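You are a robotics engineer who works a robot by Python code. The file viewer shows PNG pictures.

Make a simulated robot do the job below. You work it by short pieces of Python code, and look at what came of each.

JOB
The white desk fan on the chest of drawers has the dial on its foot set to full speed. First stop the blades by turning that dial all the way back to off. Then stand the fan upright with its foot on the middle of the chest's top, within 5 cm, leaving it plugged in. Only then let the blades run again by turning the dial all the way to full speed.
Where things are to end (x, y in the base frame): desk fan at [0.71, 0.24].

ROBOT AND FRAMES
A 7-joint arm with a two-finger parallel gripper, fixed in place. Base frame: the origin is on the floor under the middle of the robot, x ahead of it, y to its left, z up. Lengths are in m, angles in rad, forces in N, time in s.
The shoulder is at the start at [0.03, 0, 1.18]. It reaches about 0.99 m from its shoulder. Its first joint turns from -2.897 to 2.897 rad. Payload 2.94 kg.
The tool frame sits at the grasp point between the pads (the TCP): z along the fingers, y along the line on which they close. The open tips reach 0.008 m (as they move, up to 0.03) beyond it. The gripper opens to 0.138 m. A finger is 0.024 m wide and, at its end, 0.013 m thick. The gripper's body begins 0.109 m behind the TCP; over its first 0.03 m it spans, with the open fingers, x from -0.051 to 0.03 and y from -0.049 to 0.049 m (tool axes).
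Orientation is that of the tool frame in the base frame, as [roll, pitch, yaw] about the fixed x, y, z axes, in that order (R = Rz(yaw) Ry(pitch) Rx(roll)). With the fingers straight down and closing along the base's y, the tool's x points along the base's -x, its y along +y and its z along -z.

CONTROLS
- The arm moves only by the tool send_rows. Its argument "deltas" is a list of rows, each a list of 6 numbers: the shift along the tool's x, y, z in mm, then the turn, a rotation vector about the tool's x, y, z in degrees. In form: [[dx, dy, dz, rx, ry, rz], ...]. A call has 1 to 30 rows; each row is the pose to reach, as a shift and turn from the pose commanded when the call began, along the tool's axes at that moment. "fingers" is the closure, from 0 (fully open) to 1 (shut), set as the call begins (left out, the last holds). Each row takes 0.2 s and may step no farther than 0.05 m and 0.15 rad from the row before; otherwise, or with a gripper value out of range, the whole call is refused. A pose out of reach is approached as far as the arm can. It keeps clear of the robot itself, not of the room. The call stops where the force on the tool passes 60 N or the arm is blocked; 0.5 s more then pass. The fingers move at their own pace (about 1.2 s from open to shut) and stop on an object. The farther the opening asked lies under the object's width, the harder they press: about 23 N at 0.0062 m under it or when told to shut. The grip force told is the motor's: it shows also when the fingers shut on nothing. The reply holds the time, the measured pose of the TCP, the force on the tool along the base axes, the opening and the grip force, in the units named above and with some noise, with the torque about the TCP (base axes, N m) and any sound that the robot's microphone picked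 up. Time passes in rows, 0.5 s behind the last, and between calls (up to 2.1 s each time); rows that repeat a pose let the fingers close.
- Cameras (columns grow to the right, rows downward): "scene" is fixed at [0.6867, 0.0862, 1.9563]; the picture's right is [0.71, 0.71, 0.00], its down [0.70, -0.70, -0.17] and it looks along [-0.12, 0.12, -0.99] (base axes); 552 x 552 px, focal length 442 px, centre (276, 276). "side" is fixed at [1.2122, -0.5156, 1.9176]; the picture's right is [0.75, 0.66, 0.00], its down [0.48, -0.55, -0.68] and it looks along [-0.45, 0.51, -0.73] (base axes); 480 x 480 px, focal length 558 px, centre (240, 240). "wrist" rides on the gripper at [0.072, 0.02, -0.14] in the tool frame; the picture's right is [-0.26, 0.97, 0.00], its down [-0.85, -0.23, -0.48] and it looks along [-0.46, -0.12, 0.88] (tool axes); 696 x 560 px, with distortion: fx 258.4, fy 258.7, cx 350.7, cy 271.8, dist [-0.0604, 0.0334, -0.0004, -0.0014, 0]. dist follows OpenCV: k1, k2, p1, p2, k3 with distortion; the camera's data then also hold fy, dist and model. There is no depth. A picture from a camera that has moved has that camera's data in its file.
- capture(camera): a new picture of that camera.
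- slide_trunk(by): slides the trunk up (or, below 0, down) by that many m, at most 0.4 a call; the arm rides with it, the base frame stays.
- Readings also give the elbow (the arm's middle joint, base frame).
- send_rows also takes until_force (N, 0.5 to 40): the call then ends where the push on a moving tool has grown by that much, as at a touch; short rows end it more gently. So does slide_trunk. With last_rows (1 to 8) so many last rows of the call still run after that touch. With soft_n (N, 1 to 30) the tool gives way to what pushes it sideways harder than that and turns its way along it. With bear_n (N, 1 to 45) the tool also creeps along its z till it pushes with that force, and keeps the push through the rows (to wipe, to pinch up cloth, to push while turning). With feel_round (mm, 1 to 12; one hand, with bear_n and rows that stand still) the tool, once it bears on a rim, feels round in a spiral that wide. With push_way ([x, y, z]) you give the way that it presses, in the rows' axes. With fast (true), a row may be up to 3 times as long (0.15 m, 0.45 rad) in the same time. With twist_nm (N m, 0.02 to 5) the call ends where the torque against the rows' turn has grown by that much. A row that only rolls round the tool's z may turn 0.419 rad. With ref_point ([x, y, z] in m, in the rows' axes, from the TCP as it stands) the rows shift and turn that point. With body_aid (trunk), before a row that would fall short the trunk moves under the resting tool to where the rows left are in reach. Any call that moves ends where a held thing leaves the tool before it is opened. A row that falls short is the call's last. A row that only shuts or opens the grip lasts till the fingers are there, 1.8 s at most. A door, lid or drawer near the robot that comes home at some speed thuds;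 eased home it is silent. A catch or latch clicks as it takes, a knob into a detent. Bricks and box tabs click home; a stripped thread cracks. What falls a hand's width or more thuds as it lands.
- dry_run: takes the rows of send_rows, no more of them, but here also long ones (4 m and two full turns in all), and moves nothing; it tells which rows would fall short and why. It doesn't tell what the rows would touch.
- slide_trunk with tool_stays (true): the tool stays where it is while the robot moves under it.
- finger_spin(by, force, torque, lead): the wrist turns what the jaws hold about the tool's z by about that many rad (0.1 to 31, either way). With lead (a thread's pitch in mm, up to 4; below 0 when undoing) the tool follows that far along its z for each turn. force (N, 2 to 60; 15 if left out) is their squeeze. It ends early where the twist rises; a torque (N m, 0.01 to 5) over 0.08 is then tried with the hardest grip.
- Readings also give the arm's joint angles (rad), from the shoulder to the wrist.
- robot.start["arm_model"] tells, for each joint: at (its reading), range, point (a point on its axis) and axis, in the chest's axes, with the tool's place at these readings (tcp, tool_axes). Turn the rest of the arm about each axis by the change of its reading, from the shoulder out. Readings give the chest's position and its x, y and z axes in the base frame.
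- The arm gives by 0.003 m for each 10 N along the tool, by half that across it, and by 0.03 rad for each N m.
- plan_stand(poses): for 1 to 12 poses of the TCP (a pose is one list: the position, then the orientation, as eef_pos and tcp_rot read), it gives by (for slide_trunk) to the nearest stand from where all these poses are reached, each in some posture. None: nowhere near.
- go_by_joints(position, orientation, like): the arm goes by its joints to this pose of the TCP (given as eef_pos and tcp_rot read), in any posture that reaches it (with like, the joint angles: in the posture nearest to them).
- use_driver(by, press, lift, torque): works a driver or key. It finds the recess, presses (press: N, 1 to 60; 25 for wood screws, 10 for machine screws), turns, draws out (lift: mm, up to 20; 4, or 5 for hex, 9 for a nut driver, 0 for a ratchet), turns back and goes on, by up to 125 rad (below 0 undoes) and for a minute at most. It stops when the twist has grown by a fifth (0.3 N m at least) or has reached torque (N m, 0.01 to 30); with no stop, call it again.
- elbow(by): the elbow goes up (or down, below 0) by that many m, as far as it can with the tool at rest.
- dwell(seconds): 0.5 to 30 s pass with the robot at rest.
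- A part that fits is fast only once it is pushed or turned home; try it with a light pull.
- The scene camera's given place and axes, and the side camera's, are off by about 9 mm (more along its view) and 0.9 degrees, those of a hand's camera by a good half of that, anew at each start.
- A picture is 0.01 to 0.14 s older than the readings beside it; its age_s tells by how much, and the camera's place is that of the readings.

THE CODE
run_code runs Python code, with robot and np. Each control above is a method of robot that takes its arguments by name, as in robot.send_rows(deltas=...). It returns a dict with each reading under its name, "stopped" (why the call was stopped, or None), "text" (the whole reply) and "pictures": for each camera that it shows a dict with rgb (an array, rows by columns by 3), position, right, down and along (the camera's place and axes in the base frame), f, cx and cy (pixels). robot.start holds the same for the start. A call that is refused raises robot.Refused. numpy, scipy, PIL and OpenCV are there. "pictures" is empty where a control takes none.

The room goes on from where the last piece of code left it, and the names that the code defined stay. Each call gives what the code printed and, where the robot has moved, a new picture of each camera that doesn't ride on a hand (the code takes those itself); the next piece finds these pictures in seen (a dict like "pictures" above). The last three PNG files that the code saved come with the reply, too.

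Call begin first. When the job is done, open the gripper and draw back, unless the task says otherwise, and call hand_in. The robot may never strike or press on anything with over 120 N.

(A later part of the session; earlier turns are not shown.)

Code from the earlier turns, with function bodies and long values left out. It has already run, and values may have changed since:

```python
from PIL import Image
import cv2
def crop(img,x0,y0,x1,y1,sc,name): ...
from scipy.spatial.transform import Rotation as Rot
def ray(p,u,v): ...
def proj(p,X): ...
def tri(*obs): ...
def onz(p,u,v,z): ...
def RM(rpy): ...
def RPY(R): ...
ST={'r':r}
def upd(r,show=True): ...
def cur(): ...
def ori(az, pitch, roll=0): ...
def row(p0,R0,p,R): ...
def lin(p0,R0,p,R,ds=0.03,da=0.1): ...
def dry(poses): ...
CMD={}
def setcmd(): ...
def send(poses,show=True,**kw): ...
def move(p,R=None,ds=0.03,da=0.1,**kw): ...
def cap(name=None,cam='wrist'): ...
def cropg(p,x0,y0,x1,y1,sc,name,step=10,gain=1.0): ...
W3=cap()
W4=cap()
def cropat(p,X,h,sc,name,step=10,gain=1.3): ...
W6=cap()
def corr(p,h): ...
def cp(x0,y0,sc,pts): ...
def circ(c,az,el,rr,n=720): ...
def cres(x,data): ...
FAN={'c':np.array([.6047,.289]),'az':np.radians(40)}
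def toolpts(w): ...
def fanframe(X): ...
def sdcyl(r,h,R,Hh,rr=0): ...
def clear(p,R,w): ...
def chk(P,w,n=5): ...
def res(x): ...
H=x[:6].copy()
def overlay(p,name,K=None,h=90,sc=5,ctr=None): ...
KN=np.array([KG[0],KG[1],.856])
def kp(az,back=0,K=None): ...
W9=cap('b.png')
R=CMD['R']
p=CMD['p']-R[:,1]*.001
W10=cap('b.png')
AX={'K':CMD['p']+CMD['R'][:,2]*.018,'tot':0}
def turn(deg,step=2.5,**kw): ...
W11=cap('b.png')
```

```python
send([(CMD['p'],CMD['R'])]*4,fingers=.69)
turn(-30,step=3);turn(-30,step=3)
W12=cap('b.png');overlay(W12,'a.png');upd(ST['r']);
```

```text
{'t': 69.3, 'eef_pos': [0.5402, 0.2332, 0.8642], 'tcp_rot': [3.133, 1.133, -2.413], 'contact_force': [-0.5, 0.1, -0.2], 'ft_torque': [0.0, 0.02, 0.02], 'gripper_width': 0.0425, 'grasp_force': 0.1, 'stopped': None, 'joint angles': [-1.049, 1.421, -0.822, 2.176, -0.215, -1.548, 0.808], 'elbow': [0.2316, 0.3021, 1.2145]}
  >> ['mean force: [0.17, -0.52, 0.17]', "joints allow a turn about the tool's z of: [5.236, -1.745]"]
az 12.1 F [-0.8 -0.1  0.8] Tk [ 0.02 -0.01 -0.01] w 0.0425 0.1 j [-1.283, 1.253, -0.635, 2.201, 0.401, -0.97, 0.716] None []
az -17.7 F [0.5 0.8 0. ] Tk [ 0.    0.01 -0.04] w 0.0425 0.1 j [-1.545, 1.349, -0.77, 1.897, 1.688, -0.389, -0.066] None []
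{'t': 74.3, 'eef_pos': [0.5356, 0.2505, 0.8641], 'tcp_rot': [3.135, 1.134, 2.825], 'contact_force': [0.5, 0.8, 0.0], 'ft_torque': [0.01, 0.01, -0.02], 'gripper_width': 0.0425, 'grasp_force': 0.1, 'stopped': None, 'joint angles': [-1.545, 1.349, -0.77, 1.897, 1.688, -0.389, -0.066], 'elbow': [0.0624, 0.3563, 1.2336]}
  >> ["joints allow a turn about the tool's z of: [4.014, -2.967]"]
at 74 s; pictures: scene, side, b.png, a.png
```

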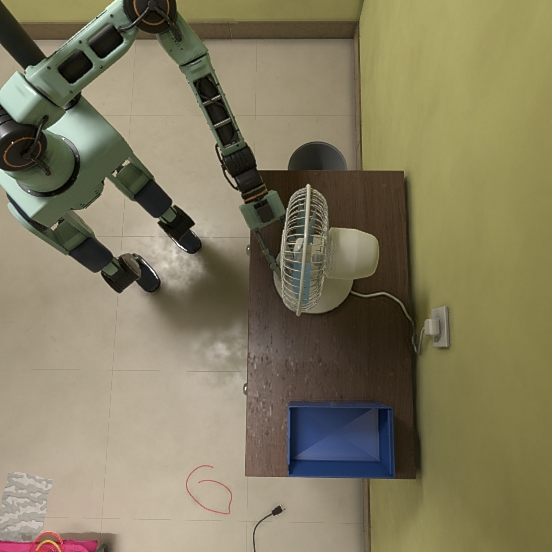

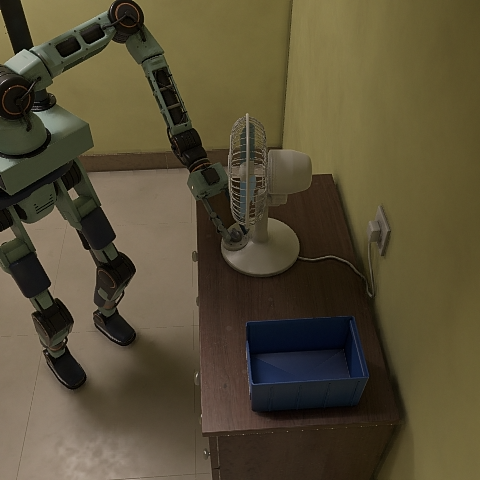

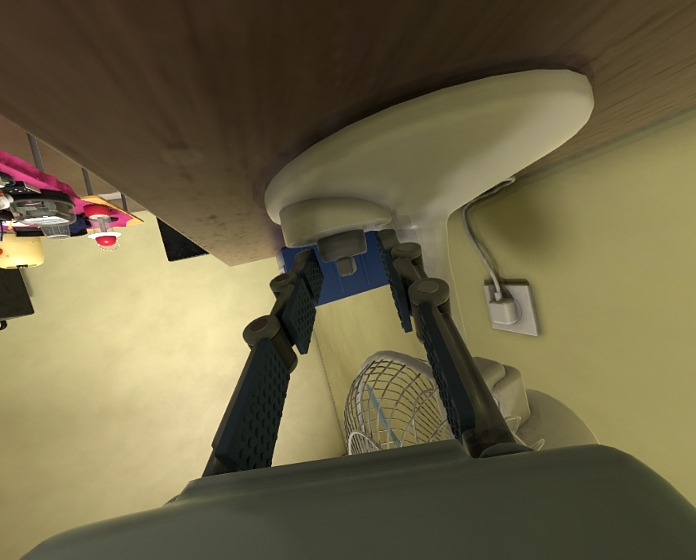

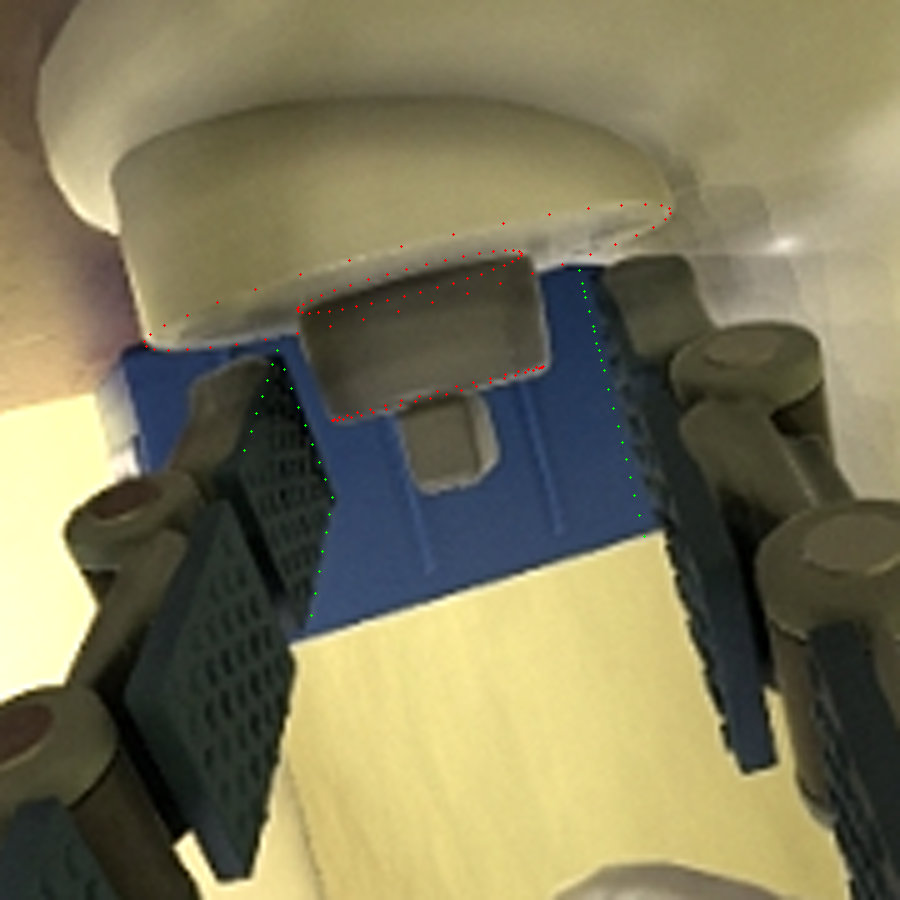

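```python
send([(CMD['p'],CMD['R'])]*6,fingers=.84)
for d in (17,17,17):
    r=turn(d,twist_nm=.3)
    if r['stopped'] or np.linalg.norm(r['contact_force'])>10: break
else:
    for i in range(6):
        r=turn(3,step=1,twist_nm=.15)
        p,R=cur();Tz=(np.array(r['ft_torque'])+np.cross(p-AX['K'],r['contact_force']))[2]
        if r['stopped'] or Tz<-.12: break
W13=cap('b.png');overlay(W13,'a.png')
```

```text
{'t': 78.1, 'eef_pos': [0.5367, 0.2485, 0.863], 'tcp_rot': [3.134, 1.135, 2.822], 'contact_force': [-0.2, -2.8, -0.8], 'ft_torque': [-0.01, -0.01, -0.06], 'gripper_width': 0.0312, 'grasp_force': 18.6, 'stopped': None, 'joint angles': [-1.545, 1.347, -0.77, 1.901, 1.686, -0.391, -0.065], 'elbow': [0.0624, 0.3563, 1.2336]}
  >> ['mean force: [-0.69, -1.79, -0.09]', "joints allow a turn about the tool's z of: [4.014, -2.967]"]
az -0.7 F [ 0.4 -2.8  1.3] Tk [0.06 0.04 0.02] w 0.0313 18.7 j [-1.466, 1.319, -0.709, 2.098, 0.749, -0.641, 0.681] None []
az 16.0 F [-0.2 -4.3 -0.1] Tk [0.09 0.07 0.01] w 0.0313 18.7 j [-1.307, 1.325, -0.691, 2.21, 0.316, -1.035, 0.826] None []
az 33.3 F [-1.1 -2.6 -0.6] Tk [-0.08 -0.05  0.01] w 0.0313 18.7 j [-1.168, 1.415, -0.792, 2.218, -0.031, -1.393, 0.878] None []
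az 36.0 F [-1.4 -3.7  0. ] Tk [-0.05 -0.02  0.08] w 0.0313 18.5 j [-1.145, 1.431, -0.813, 2.208, -0.08, -1.442, 0.878] None []
az 39.1 F [-2.2 -3.   0.3] Tk [-0.1   0.04  0.01] w 0.0313 18.3 j [-1.124, 1.477, -0.836, 2.183, -0.112, -1.511, 0.887] None []
az 41.9 F [-0.1 -2.1  0.5] Tk [0.05 0.05 0.02] w 0.0313 18.6 j [-1.101, 1.492, -0.859, 2.168, -0.159, -1.557, 0.885] None ['heard: click']
az 42.2 F [-0.7 -1.5  0.6] Tk [-0.01  0.01 -0.  ] w 0.0307 18.2 j [-1.098, 1.491, -0.86, 2.166, -0.166, -1.557, 0.883] stopped in row 2: the torque grew by the amount asked; the commanded pose is now the measured one ['stopped in row 2: the torque grew by the amount asked; the commanded pose is now the measured one']
at 87 s; pictures: scene, side, b.png, a.png
```

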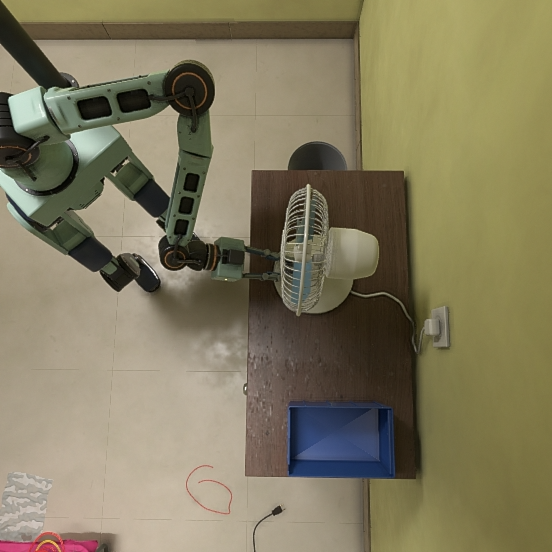

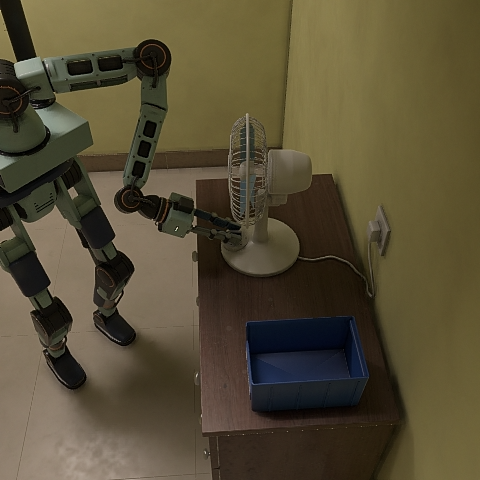

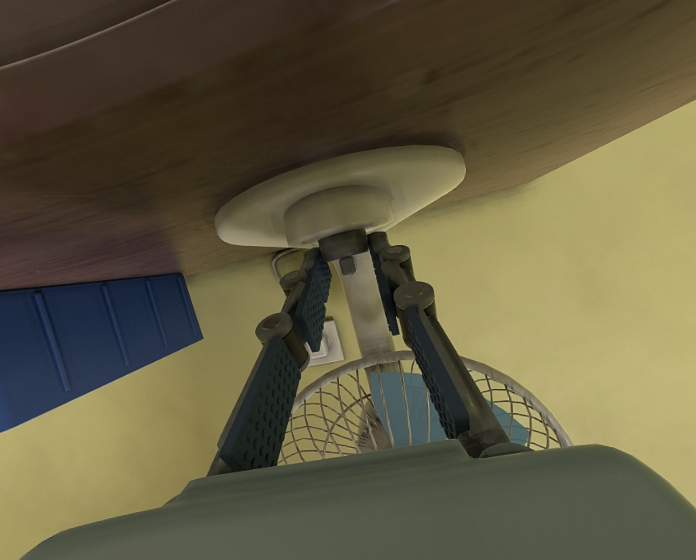

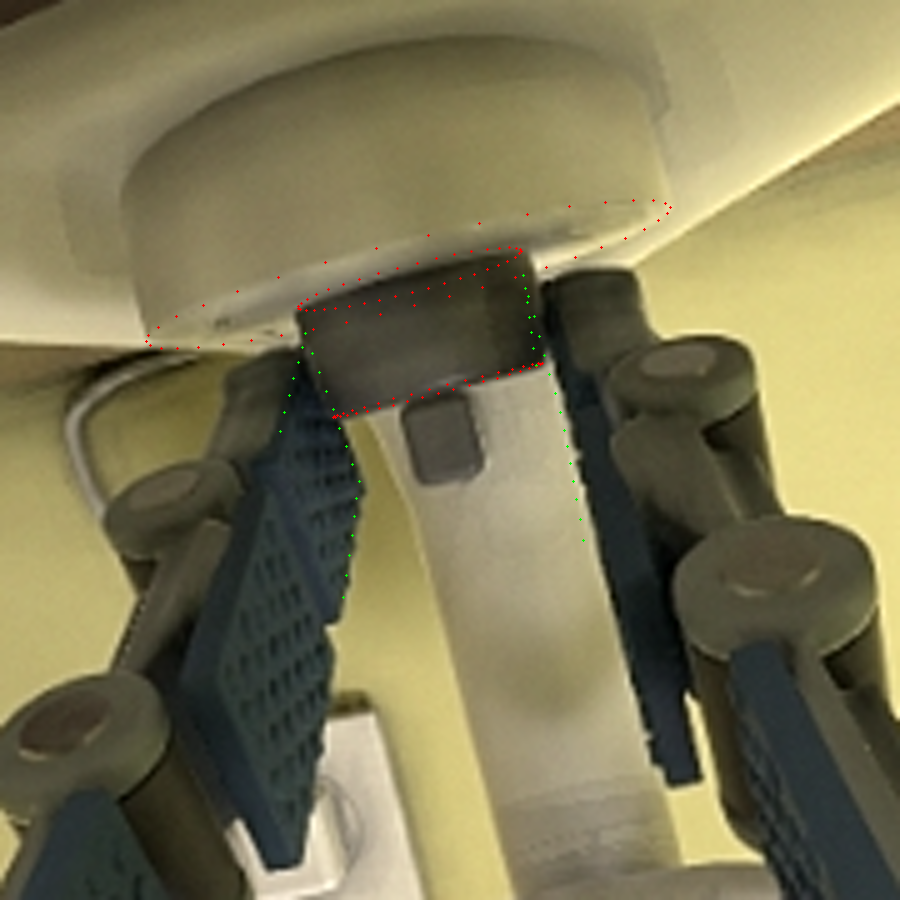

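```python
send([(CMD['p'],CMD['R'])]*4,fingers=.69,show=False)
turn(-25,step=3)
move(CMD['p']-CMD['R'][:,2]*.07+np.array([0,0,.005]),ds=.015)
ims=[]
for i in range(5):
    upd(robot.dwell(seconds=3),False);ims.append(cap()['rgb'])
for a,b in zip(ims,ims[1:]):
    d=np.abs(cv2.GaussianBlur(a,(0,0),2).astype(int)-cv2.GaussianBlur(b,(0,0),2)).max(2);print((d>20).sum())
Image.fromarray(np.hstack([im[280:480,260:560] for im in ims[::2]])).save('a.png');Image.fromarray(ims[-1]).save('b.png')
```

```text
az 17.5 F [ 0.1 -0.8 -0.4] Tk [ 0.02 -0.04 -0.01] w 0.0422 0.1 j [-1.297, 1.337, -0.7, 2.211, 0.276, -1.061, 0.848] None []
{'t': 91.9, 'eef_pos': [0.4757, 0.221, 0.8976], 'tcp_rot': [3.127, 1.127, -2.855], 'contact_force': [0.6, 0.6, -0.6], 'ft_torque': [0.02, 0.01, 0.02], 'gripper_width': 0.0422, 'grasp_force': 0.0, 'stopped': None, 'joint angles': [-1.398, 1.237, -0.689, 2.438, 0.307, -1.152, 0.855], 'elbow': [0.11, 0.3391, 1.2776]}
  >> ["joints allow a turn about the tool's z of: [4.712, -1.571]"]
0
0
27177
4715
at 107 s; pictures: scene, side, a.png, b.png
```

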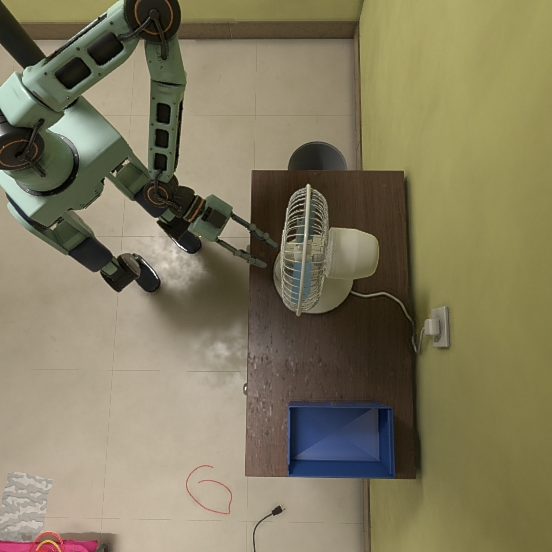

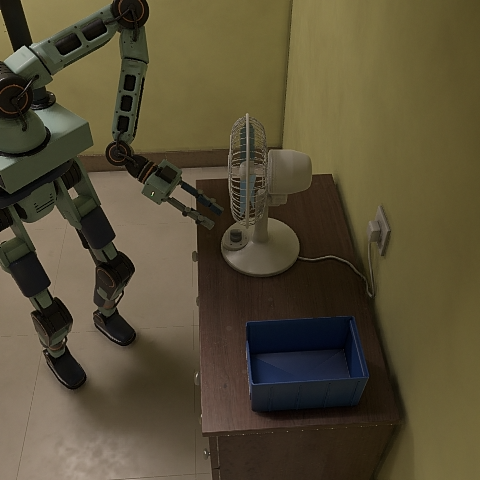

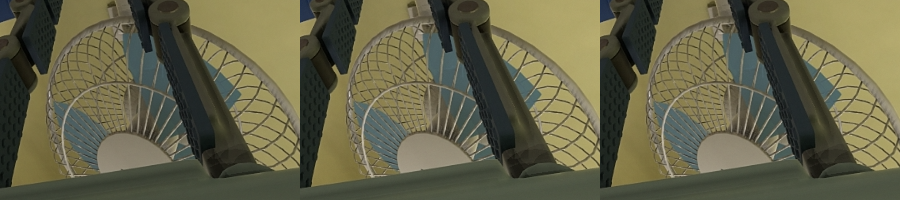

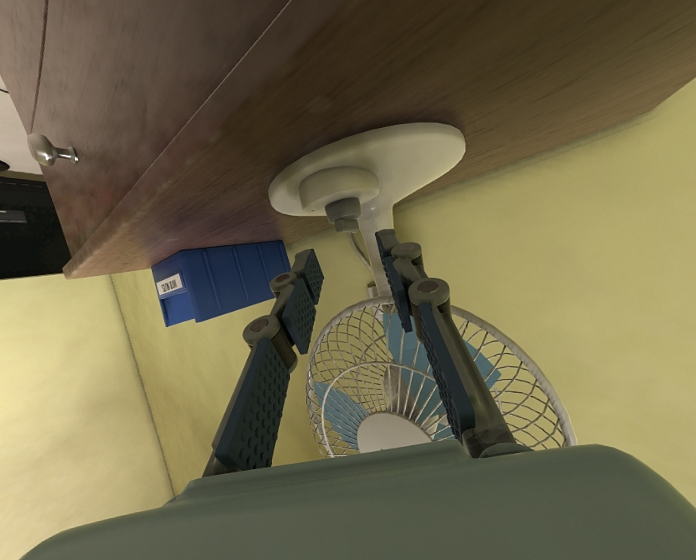

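```python
def colplot(p,name,c=(.602,.288)):
    q=corr(p,H);u,v=proj(q,np.r_[c,.89])[0].round().astype(int);h=75;sc=6;x0,y0=u-h,v-h
    im=cv2.resize(np.clip(p['rgb'][y0:v+h,x0:u+h]*1.4,0,255).astype(np.uint8),None,fx=sc,fy=sc,interpolation=cv2.INTER_CUBIC)
    for z in(.84,.86,.88,.90,.92,.94):
        for a,b in proj(q,circ(np.r_[c,z],0,np.pi/2,.017,30)): cv2.circle(im,(int((a-x0+.5)*sc),int((b-y0+.5)*sc)),1,(255,0,0),-1)
    Image.fromarray(im).save(name)
colplot(W4,'a.png');colplot(W6,'b.png');colplot(W3,'c.png')
```

```text
at 107 s; pictures: a.png, b.png, c.png
```

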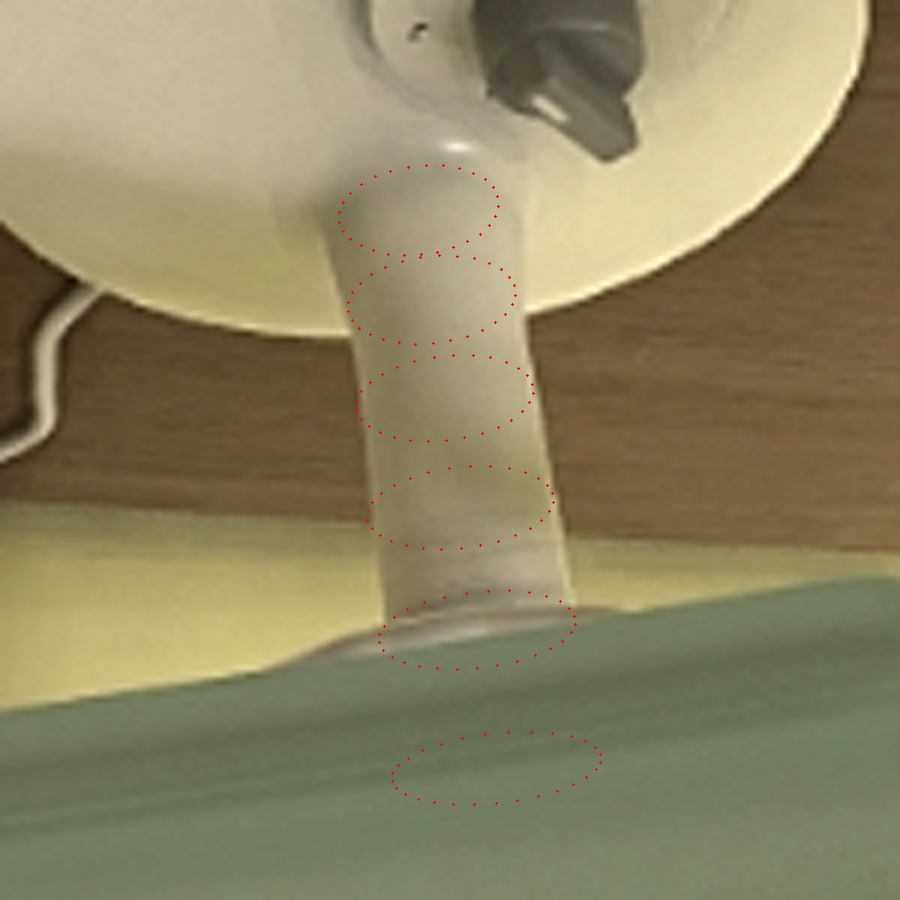

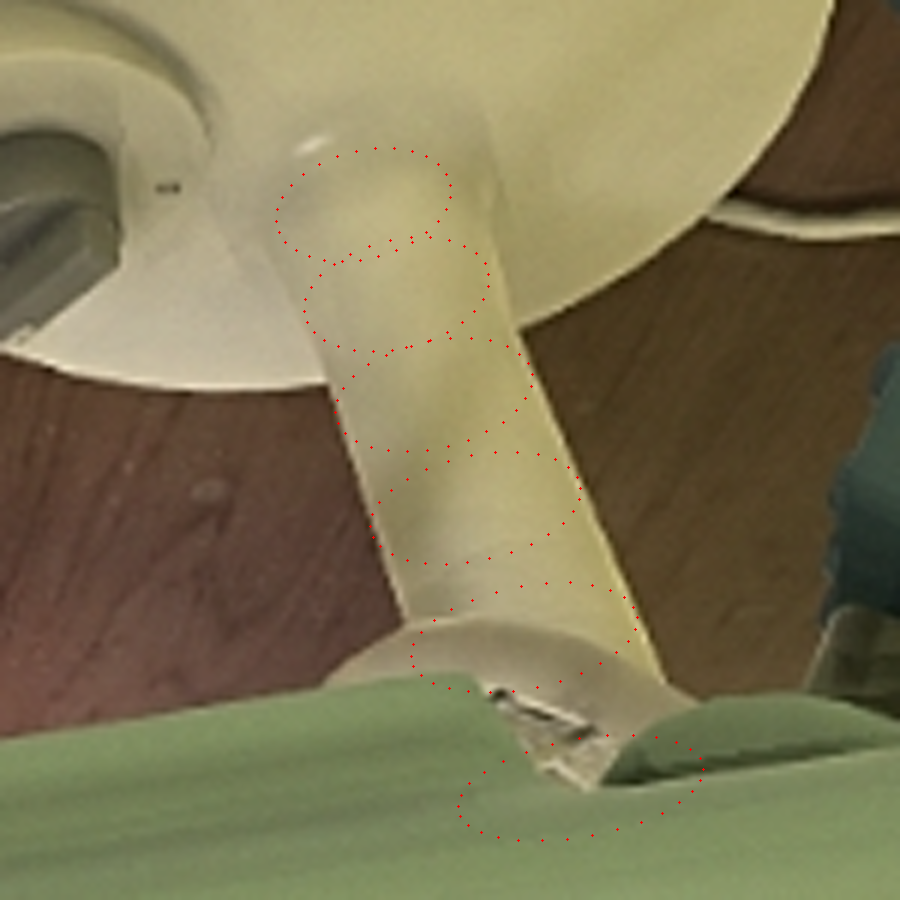

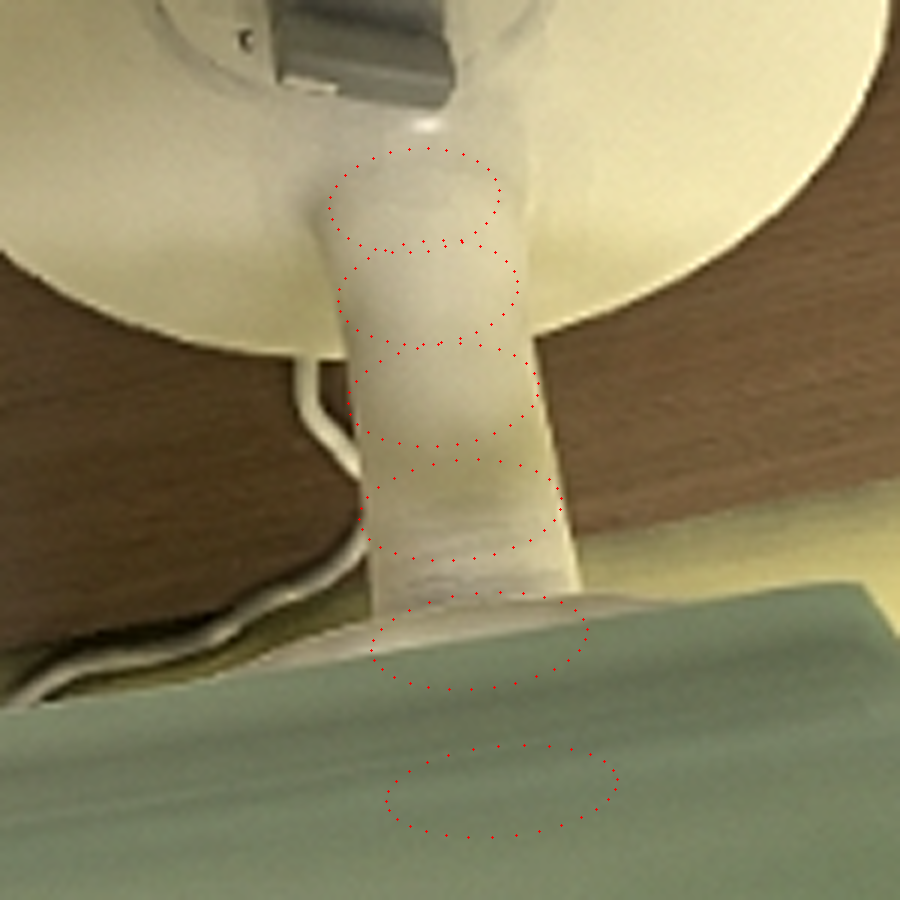

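```python
FAN['c']=np.array([.6027,.2887])
def clear(p,R,w):
    out={}
    for k,P in toolpts(w).items():
        X=p+P@R.T;b,l,z=fanframe(X)
        d={'cage':sdcyl(np.hypot(l,z-1.066),b+.042,.131,.042,.025),'motor':sdcyl(np.hypot(l,z-1.066),b-.05,.052,.06),
           'col':sdcyl(np.hypot(b,l),z-.92,.018,.1),'foot':np.minimum(sdcyl(np.hypot(b,l),z-.80,.106,.014),sdcyl(np.hypot(b,l),z-.80,.06,.03)),'pod':sdcyl(np.hypot(b+.0675,l),z-.815,.035,.022),'knob':sdcyl(np.hypot(b+.0675,l),z-.84,.016,.025),'top':np.where(X[:,0]+X[:,1]>.61,z-.7965,1)}
        for n,v in d.items(): out[k+'-'+n]=v.min()
    return out
GC=np.array([.6027,.2887,.888])
def gp(az,pit,back=0,G=None):
    G=GC if G is None else G
    R=ori(az,pit,180);return G-R[:,2]*(.012+back),R
for az,pit in((-35,12),(-45,12),(-35,15),(-25,12)):
    print(az,pit);chk([gp(az,pit,b) for b in np.linspace(0,.12,13)],.06,6)
AZ,PT=-38,13
g0=gp(AZ,PT,.13);g1=gp(AZ,PT);DV=np.array([.71-.6035,.24-.289,0]);up=np.array([0,0,.012])
m1=(np.array([.43,.29,.915]),ori(-15,22,180))
chk(lin(*cur(),*m1)+lin(*m1,*g0),.06,5)
dry([m1,g0,g1,(g1[0]+up,g1[1]),(g1[0]+up+DV,g1[1]),(g1[0]+DV,g1[1])])
```

```text
-35 12
[('body-cage', 0.0073), ('finger-col', 0.012), ('finger-knob', 0.015), ('link-cage', 0.0204), ('cam-top', 0.0222), ('link-knob', 0.0261)]
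-45 12
[('body-cage', 0.0112), ('finger-col', 0.012), ('finger-knob', 0.0141), ('cam-top', 0.0222), ('link-cage', 0.0225), ('finger-cage', 0.0303)]
-35 15
[('body-cage', 0.0005), ('finger-col', 0.012), ('finger-knob', 0.0152), ('link-cage', 0.0175), ('finger-cage', 0.0256), ('link-knob', 0.0281)]
-25 12
[('body-cage', 0.0019), ('finger-col', 0.012), ('finger-knob', 0.0155), ('link-knob', 0.0177), ('link-cage', 0.0184), ('cam-top', 0.0222)]
[('finger-cage', 0.0394), ('finger-pod', 0.0509), ('finger-knob', 0.0513), ('cam-top', 0.0541), ('finger-foot', 0.0648)]
every row is in reach
at 107 s; pictures: scene, side
```

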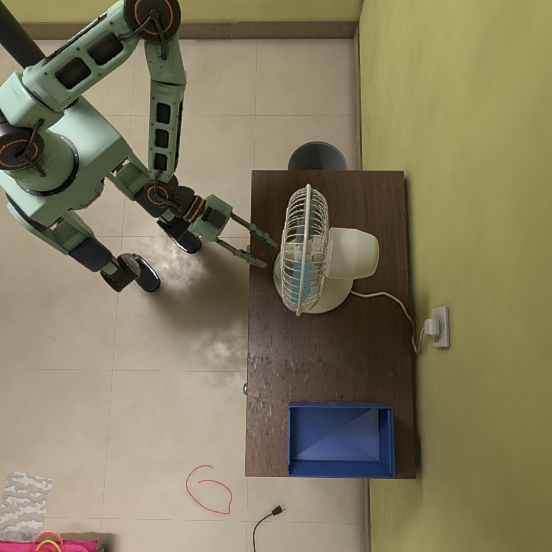

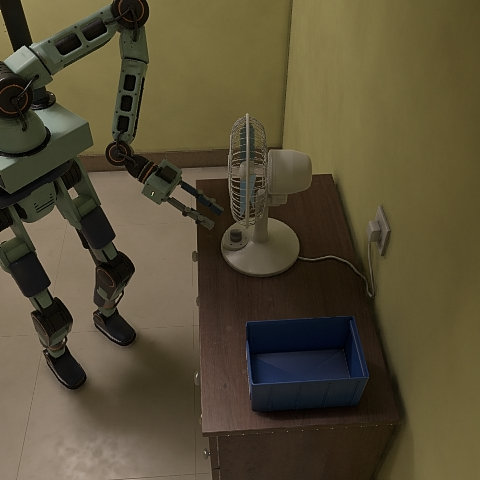

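```python
AZ,PT=-42,10;GC[2]=.887
g0=gp(AZ,PT,.13);g1=gp(AZ,PT)
chk([gp(AZ,PT,b) for b in np.linspace(0,.13,14)],.06,6)
chk(lin(*cur(),*m1)+lin(*m1,*g0),.06,5)
d=dry([m1,g0,g1,(g1[0]+up,g1[1]),(g1[0]+up+DV,g1[1]),(g1[0]+DV,g1[1])])
if 'every row' in d['text']:
    move(*m1,ds=.02,da=.07,fingers=.57);move(*g0,ds=.015,da=.06)
    W14=cap('a.png');colplot(W14,'b.png',GC[:2])
```

```text
[('finger-col', 0.012), ('finger-knob', 0.0135), ('body-cage', 0.0148), ('cam-top', 0.0158), ('link-cage', 0.0247), ('link-knob', 0.0319)]
[('cam-top', 0.0384), ('finger-cage', 0.0449), ('finger-pod', 0.0509), ('finger-knob', 0.0513), ('finger-foot', 0.0648)]
every row is in reach
{'t': 109.2, 'eef_pos': [0.4294, 0.2914, 0.9142], 'tcp_rot': [3.138, 1.187, 2.869], 'contact_force': [-0.1, -0.3, -0.1], 'ft_torque': [-0.01, 0.01, -0.01], 'gripper_width': 0.0593, 'grasp_force': 0.0, 'stopped': None, 'joint angles': [-1.798, 1.196, -0.702, 2.053, 1.904, -0.564, -0.208], 'elbow': [-0.0269, 0.3401, 1.2939]}
  >> ["joints allow a turn about the tool's z of: [0.349, -2.793]"]
{'t': 111.5, 'eef_pos': [0.4986, 0.3823, 0.9109], 'tcp_rot': [3.129, 1.394, 2.393], 'contact_force': [0.8, -1.0, 0.4], 'ft_torque': [-0.03, 0.0, 0.03], 'gripper_width': 0.0593, 'grasp_force': 0.1, 'stopped': None, 'joint angles': [-1.344, 1.52, -0.483, 0.929, 2.372, -1.436, -0.834], 'elbow': [0.125, 0.3479, 1.1771]}
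  >> ["joints allow a turn about the tool's z of: [4.014, -2.269]"]
at 111 s; pictures: scene, side, a.png, b.png
```

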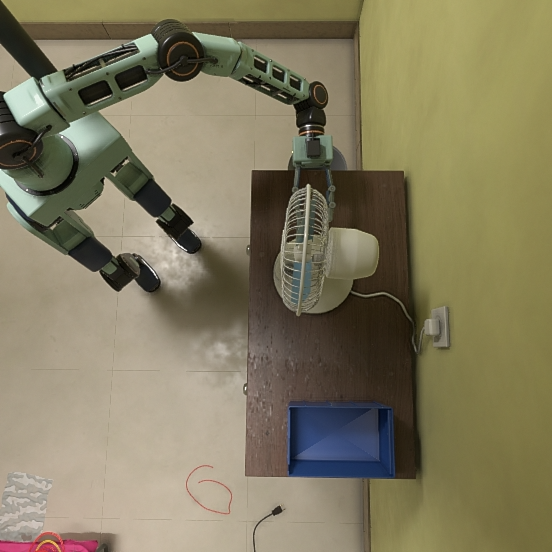

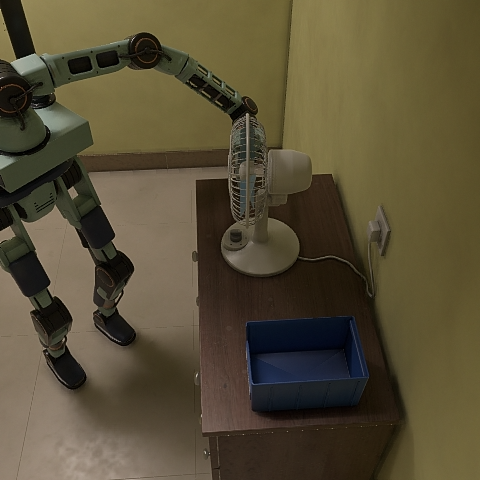

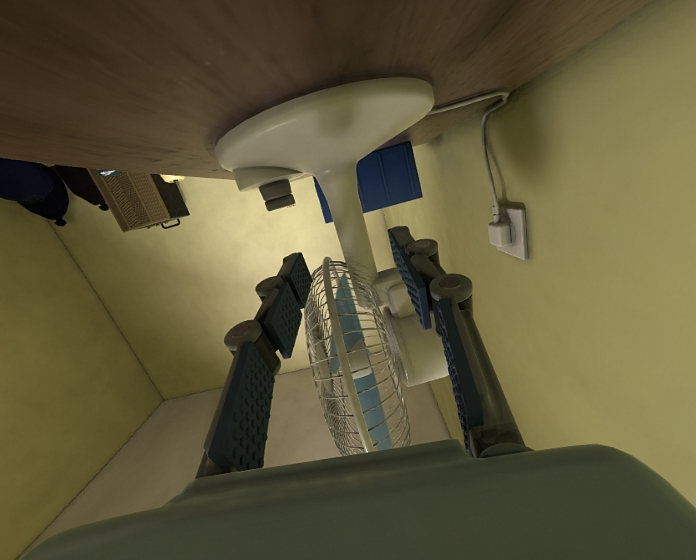

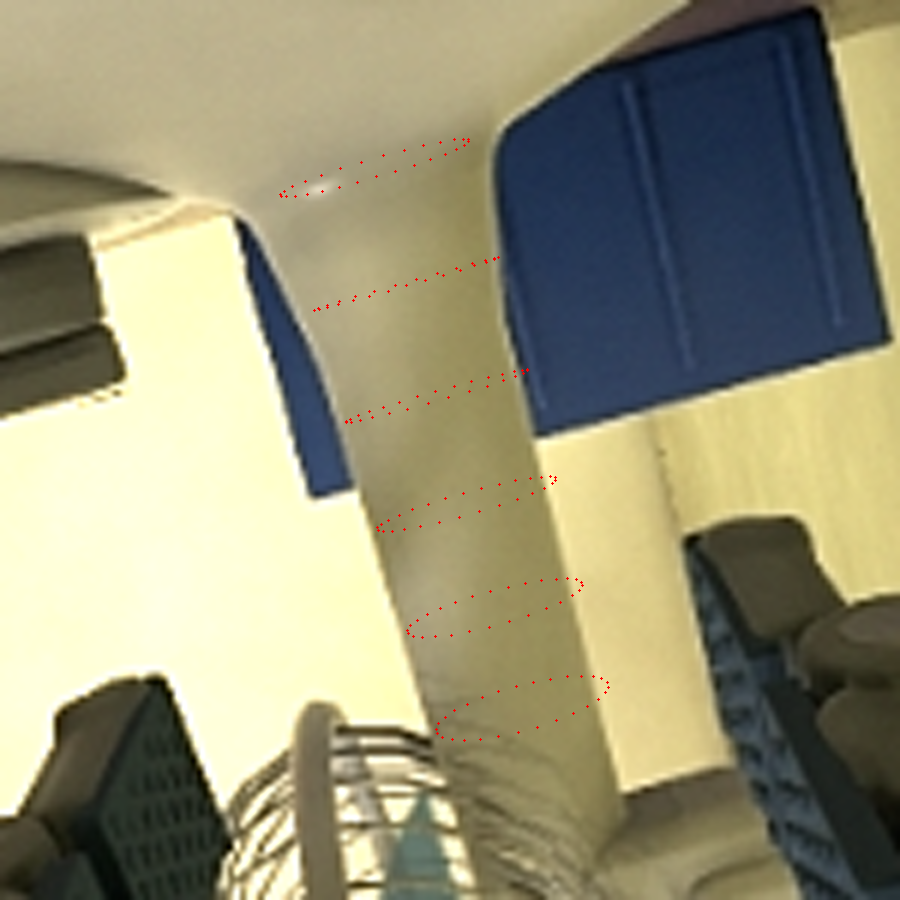

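```python
GC[:2]-=.001*np.array([np.cos(FAN['az']),np.sin(FAN['az'])])
r=move(*gp(AZ,PT,.04),ds=.005,until_force=3)
if not r['stopped']:
    cap('c.png')
    r=move(*gp(AZ,PT,0),ds=.004,until_force=3)
W15=cap('a.png');colplot(W15,'b.png',GC[:2])
```

```text
{'t': 115.4, 'eef_pos': [0.564, 0.3228, 0.8974], 'tcp_rot': [3.128, 1.396, 2.393], 'contact_force': [0.0, 0.6, 0.8], 'ft_torque': [-0.03, 0.02, 0.03], 'gripper_width': 0.0593, 'grasp_force': 0.0, 'stopped': None, 'joint angles': [-1.255, 1.531, -0.538, 1.026, 2.33, -1.265, -0.787], 'elbow': [0.1564, 0.3342, 1.1755]}
  >> ["joints allow a turn about the tool's z of: [4.014, -2.269]"]
{'t': 118.1, 'eef_pos': [0.594, 0.2948, 0.8885], 'tcp_rot': [3.128, 1.396, 2.393], 'contact_force': [0.0, -0.1, -0.2], 'ft_torque': [0.02, -0.04, 0.01], 'gripper_width': 0.0593, 'grasp_force': 0.1, 'stopped': None, 'joint angles': [-1.196, 1.543, -0.548, 1.035, 2.293, -1.21, -0.773], 'elbow': [0.1783, 0.3291, 1.1726]}
  >> ["joints allow a turn about the tool's z of: [4.014, -2.269]"]
at 118 s; pictures: scene, side, c.png, a.png, b.png
```

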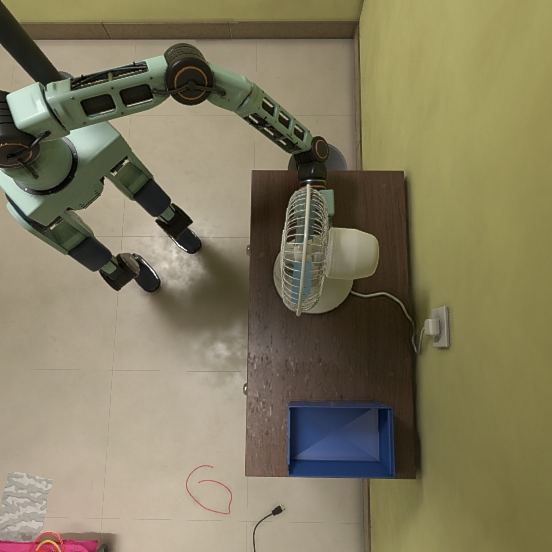

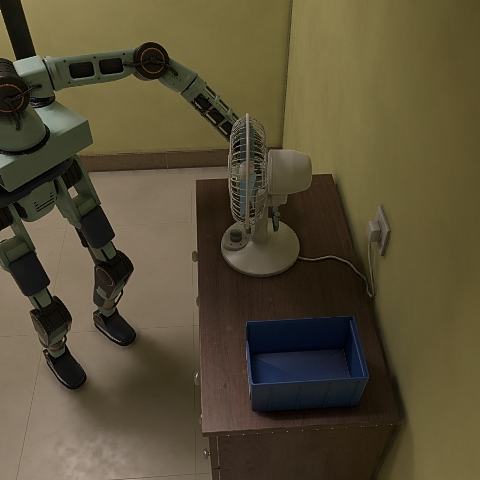

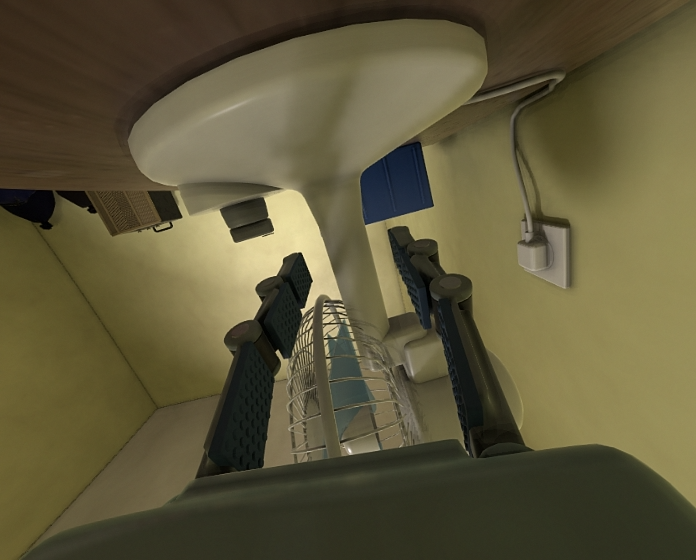

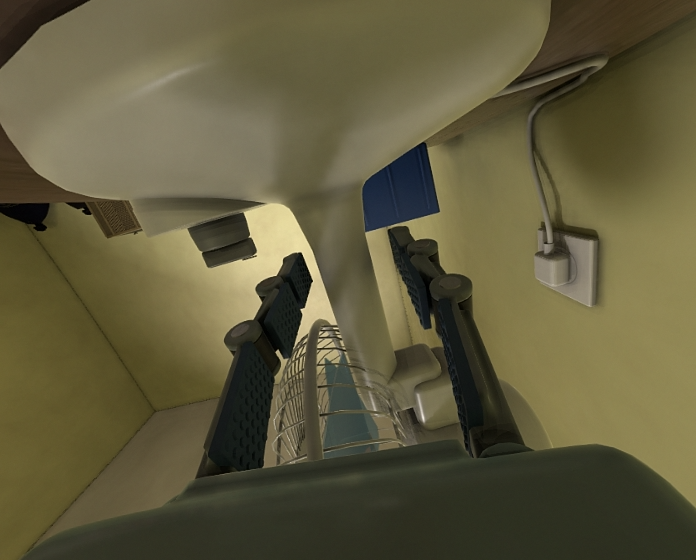

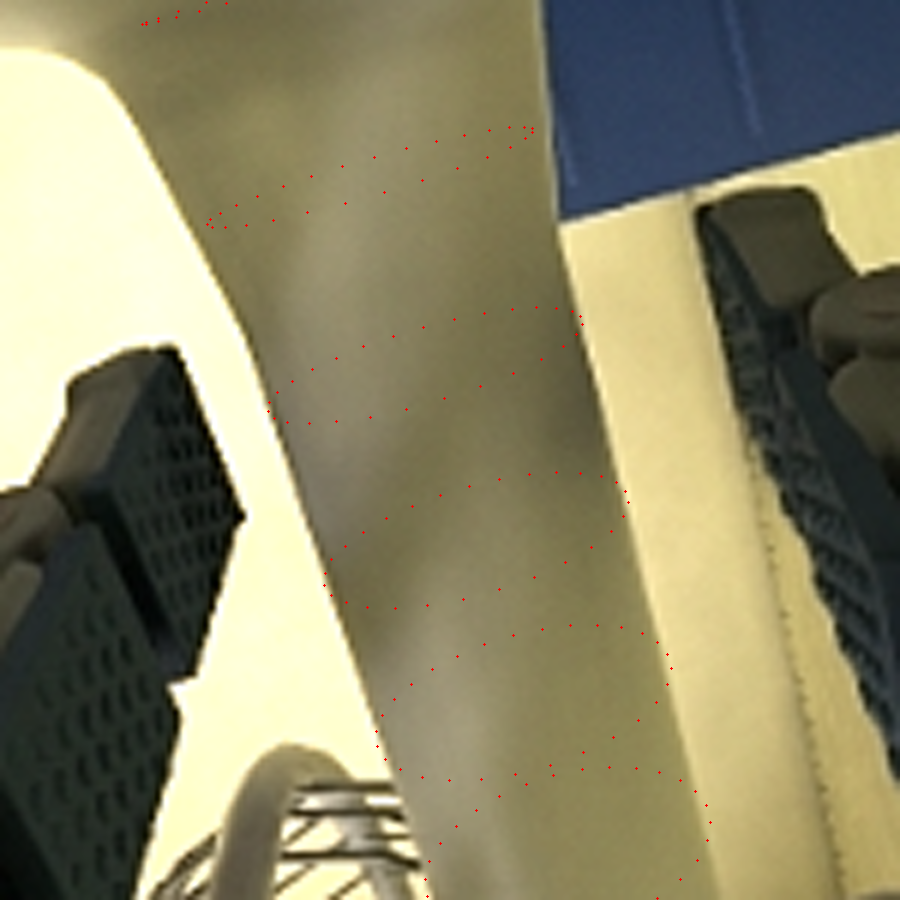

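```python
hold=lambda n,**k:send([(CMD['p'],CMD['R'])]*n,**k)
hold(4,fingers=.71,show=False)
r=hold(7,fingers=1.0)
Wg=cap('c.png');PG=CMD['p'].copy()
for i in range(3):
    r=move(CMD['p']+[0,0,.004],ds=.001)
W16=cap('a.png');cropg(cap(cam='side'),200,100,400,300,4,'b.png',20,1.5)
```

```text
{'t': 121.5, 'eef_pos': [0.5919, 0.2955, 0.8882], 'tcp_rot': [3.133, 1.394, 2.397], 'contact_force': [-2.8, -2.9, 0.4], 'ft_torque': [0.04, -0.2, 0.05], 'gripper_width': 0.0332, 'grasp_force': 23.2, 'stopped': None, 'joint angles': [-1.197, 1.543, -0.546, 1.037, 2.295, -1.21, -0.773], 'elbow': [0.1784, 0.3326, 1.1735]}
  >> ['mean force: [-2.66, -1.74, 0.49]', "joints allow a turn about the tool's z of: [4.014, -2.269]"]
{'t': 122.6, 'eef_pos': [0.592, 0.2955, 0.8882], 'tcp_rot': [3.134, 1.39, 2.397], 'contact_force': [-0.8, -2.6, -7.4], 'ft_torque': [0.15, 0.02, 0.19], 'gripper_width': 0.0332, 'grasp_force': 22.5, 'stopped': None, 'joint angles': [-1.199, 1.536, -0.545, 1.045, 2.293, -1.206, -0.771], 'elbow': [0.1771, 0.3309, 1.1753]}
  >> ["joints allow a turn about the tool's z of: [4.014, -2.269]"]
{'t': 124.1, 'eef_pos': [0.5939, 0.2967, 0.8931], 'tcp_rot': [3.137, 1.388, 2.405], 'contact_force': [-0.6, 0.4, -18.1], 'ft_torque': [0.14, 0.18, 0.0], 'gripper_width': 0.0332, 'grasp_force': 23.1, 'stopped': None, 'joint angles': [-1.199, 1.522, -0.543, 1.054, 2.29, -1.203, -0.775], 'elbow': [0.176, 0.3282, 1.1804]}
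  >> ["joints allow a turn about the tool's z of: [4.014, -2.269]"]
{'t': 126.2, 'eef_pos': [0.5926, 0.2959, 0.9007], 'tcp_rot': [-3.132, 1.396, 2.419], 'contact_force': [-1.2, 0.4, -17.3], 'ft_torque': [0.19, 0.16, 0.02], 'gripper_width': 0.0332, 'grasp_force': 23.4, 'stopped': None, 'joint angles': [-1.206, 1.506, -0.546, 1.077, 2.281, -1.203, -0.773], 'elbow': [0.1745, 0.3294, 1.1857]}
  >> ["joints allow a turn about the tool's z of: [4.014, -2.269]"]
at 126 s; pictures: scene, side, c.png, a.png, b.png
```

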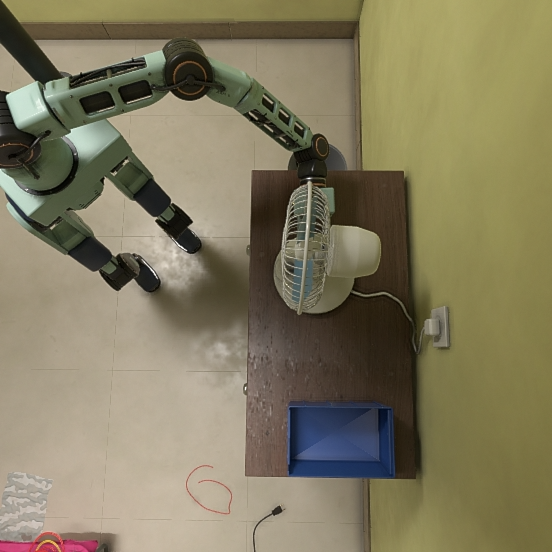

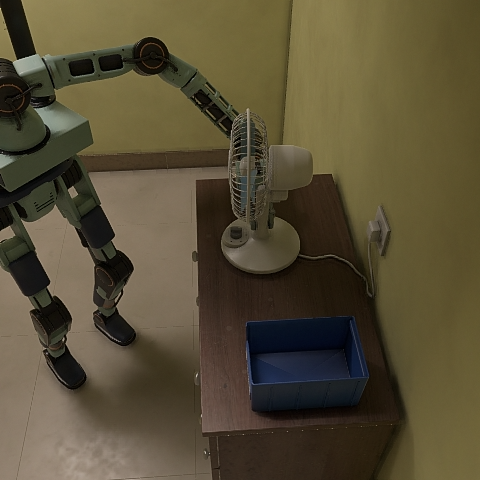

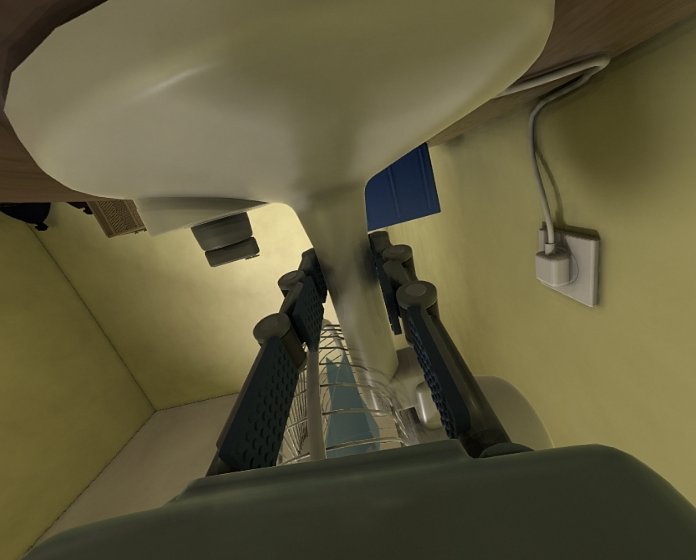

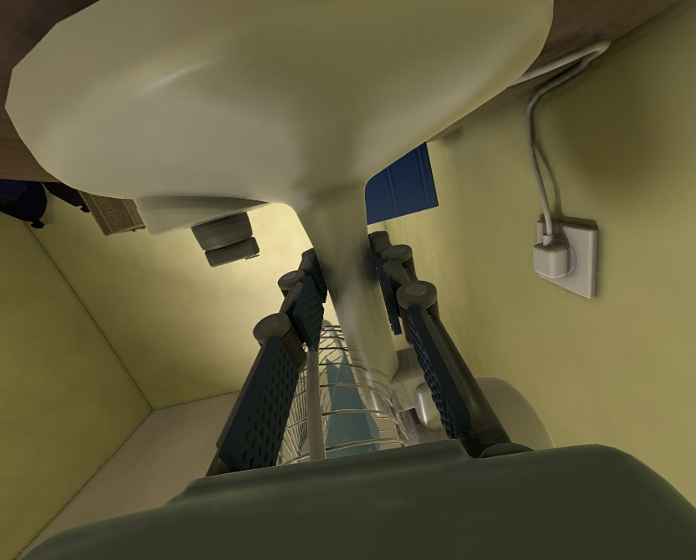

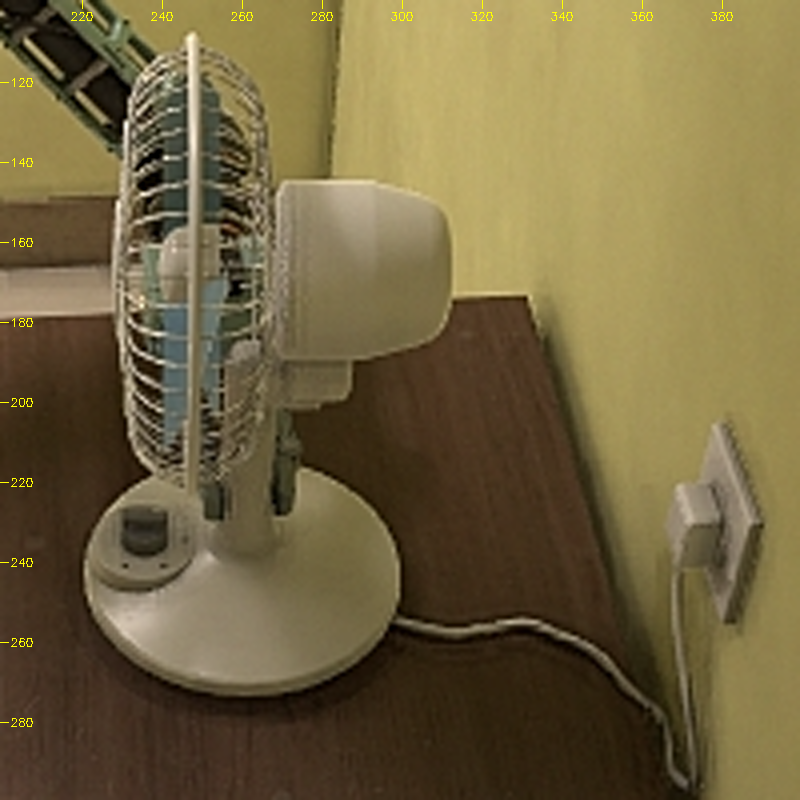

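```python
DV=np.array([.71-.602,.24-.288,0])
r=move(CMD['p']+DV/2,ds=.004,until_force=8)
if not r['stopped']: r=move(CMD['p']+DV/2,ds=.004,until_force=8)
W17=cap('a.png');cropg(cap(cam='side'),200,130,410,340,4,'b.png',20,1.5);cropg(cap(cam='scene'),250,220,460,430,4,'c.png',20,1.4)
```

```text
{'t': 129.6, 'eef_pos': [0.6469, 0.2717, 0.9029], 'tcp_rot': [3.136, 1.395, 2.402], 'contact_force': [-0.5, -0.3, -18.2], 'ft_torque': [0.16, 0.18, 0.01], 'gripper_width': 0.0332, 'grasp_force': 23.2, 'stopped': None, 'joint angles': [-1.096, 1.576, -0.585, 0.946, 2.278, -1.162, -0.827], 'elbow': [0.2129, 0.3082, 1.1691]}
  >> ["joints allow a turn about the tool's z of: [4.014, -2.269]"]
{'t': 133.1, 'eef_pos': [0.7013, 0.2481, 0.9012], 'tcp_rot': [3.136, 1.396, 2.404], 'contact_force': [-0.6, 0.5, -18.8], 'ft_torque': [0.08, 0.21, 0.0], 'gripper_width': 0.0332, 'grasp_force': 22.6, 'stopped': None, 'joint angles': [-0.96, 1.634, -0.581, 0.775, 2.239, -1.155, -0.901], 'elbow': [0.251, 0.2791, 1.1521]}
  >> ["joints allow a turn about the tool's z of: [4.014, -2.094]"]
at 133 s; pictures: scene, side, a.png, b.png, c.png
```

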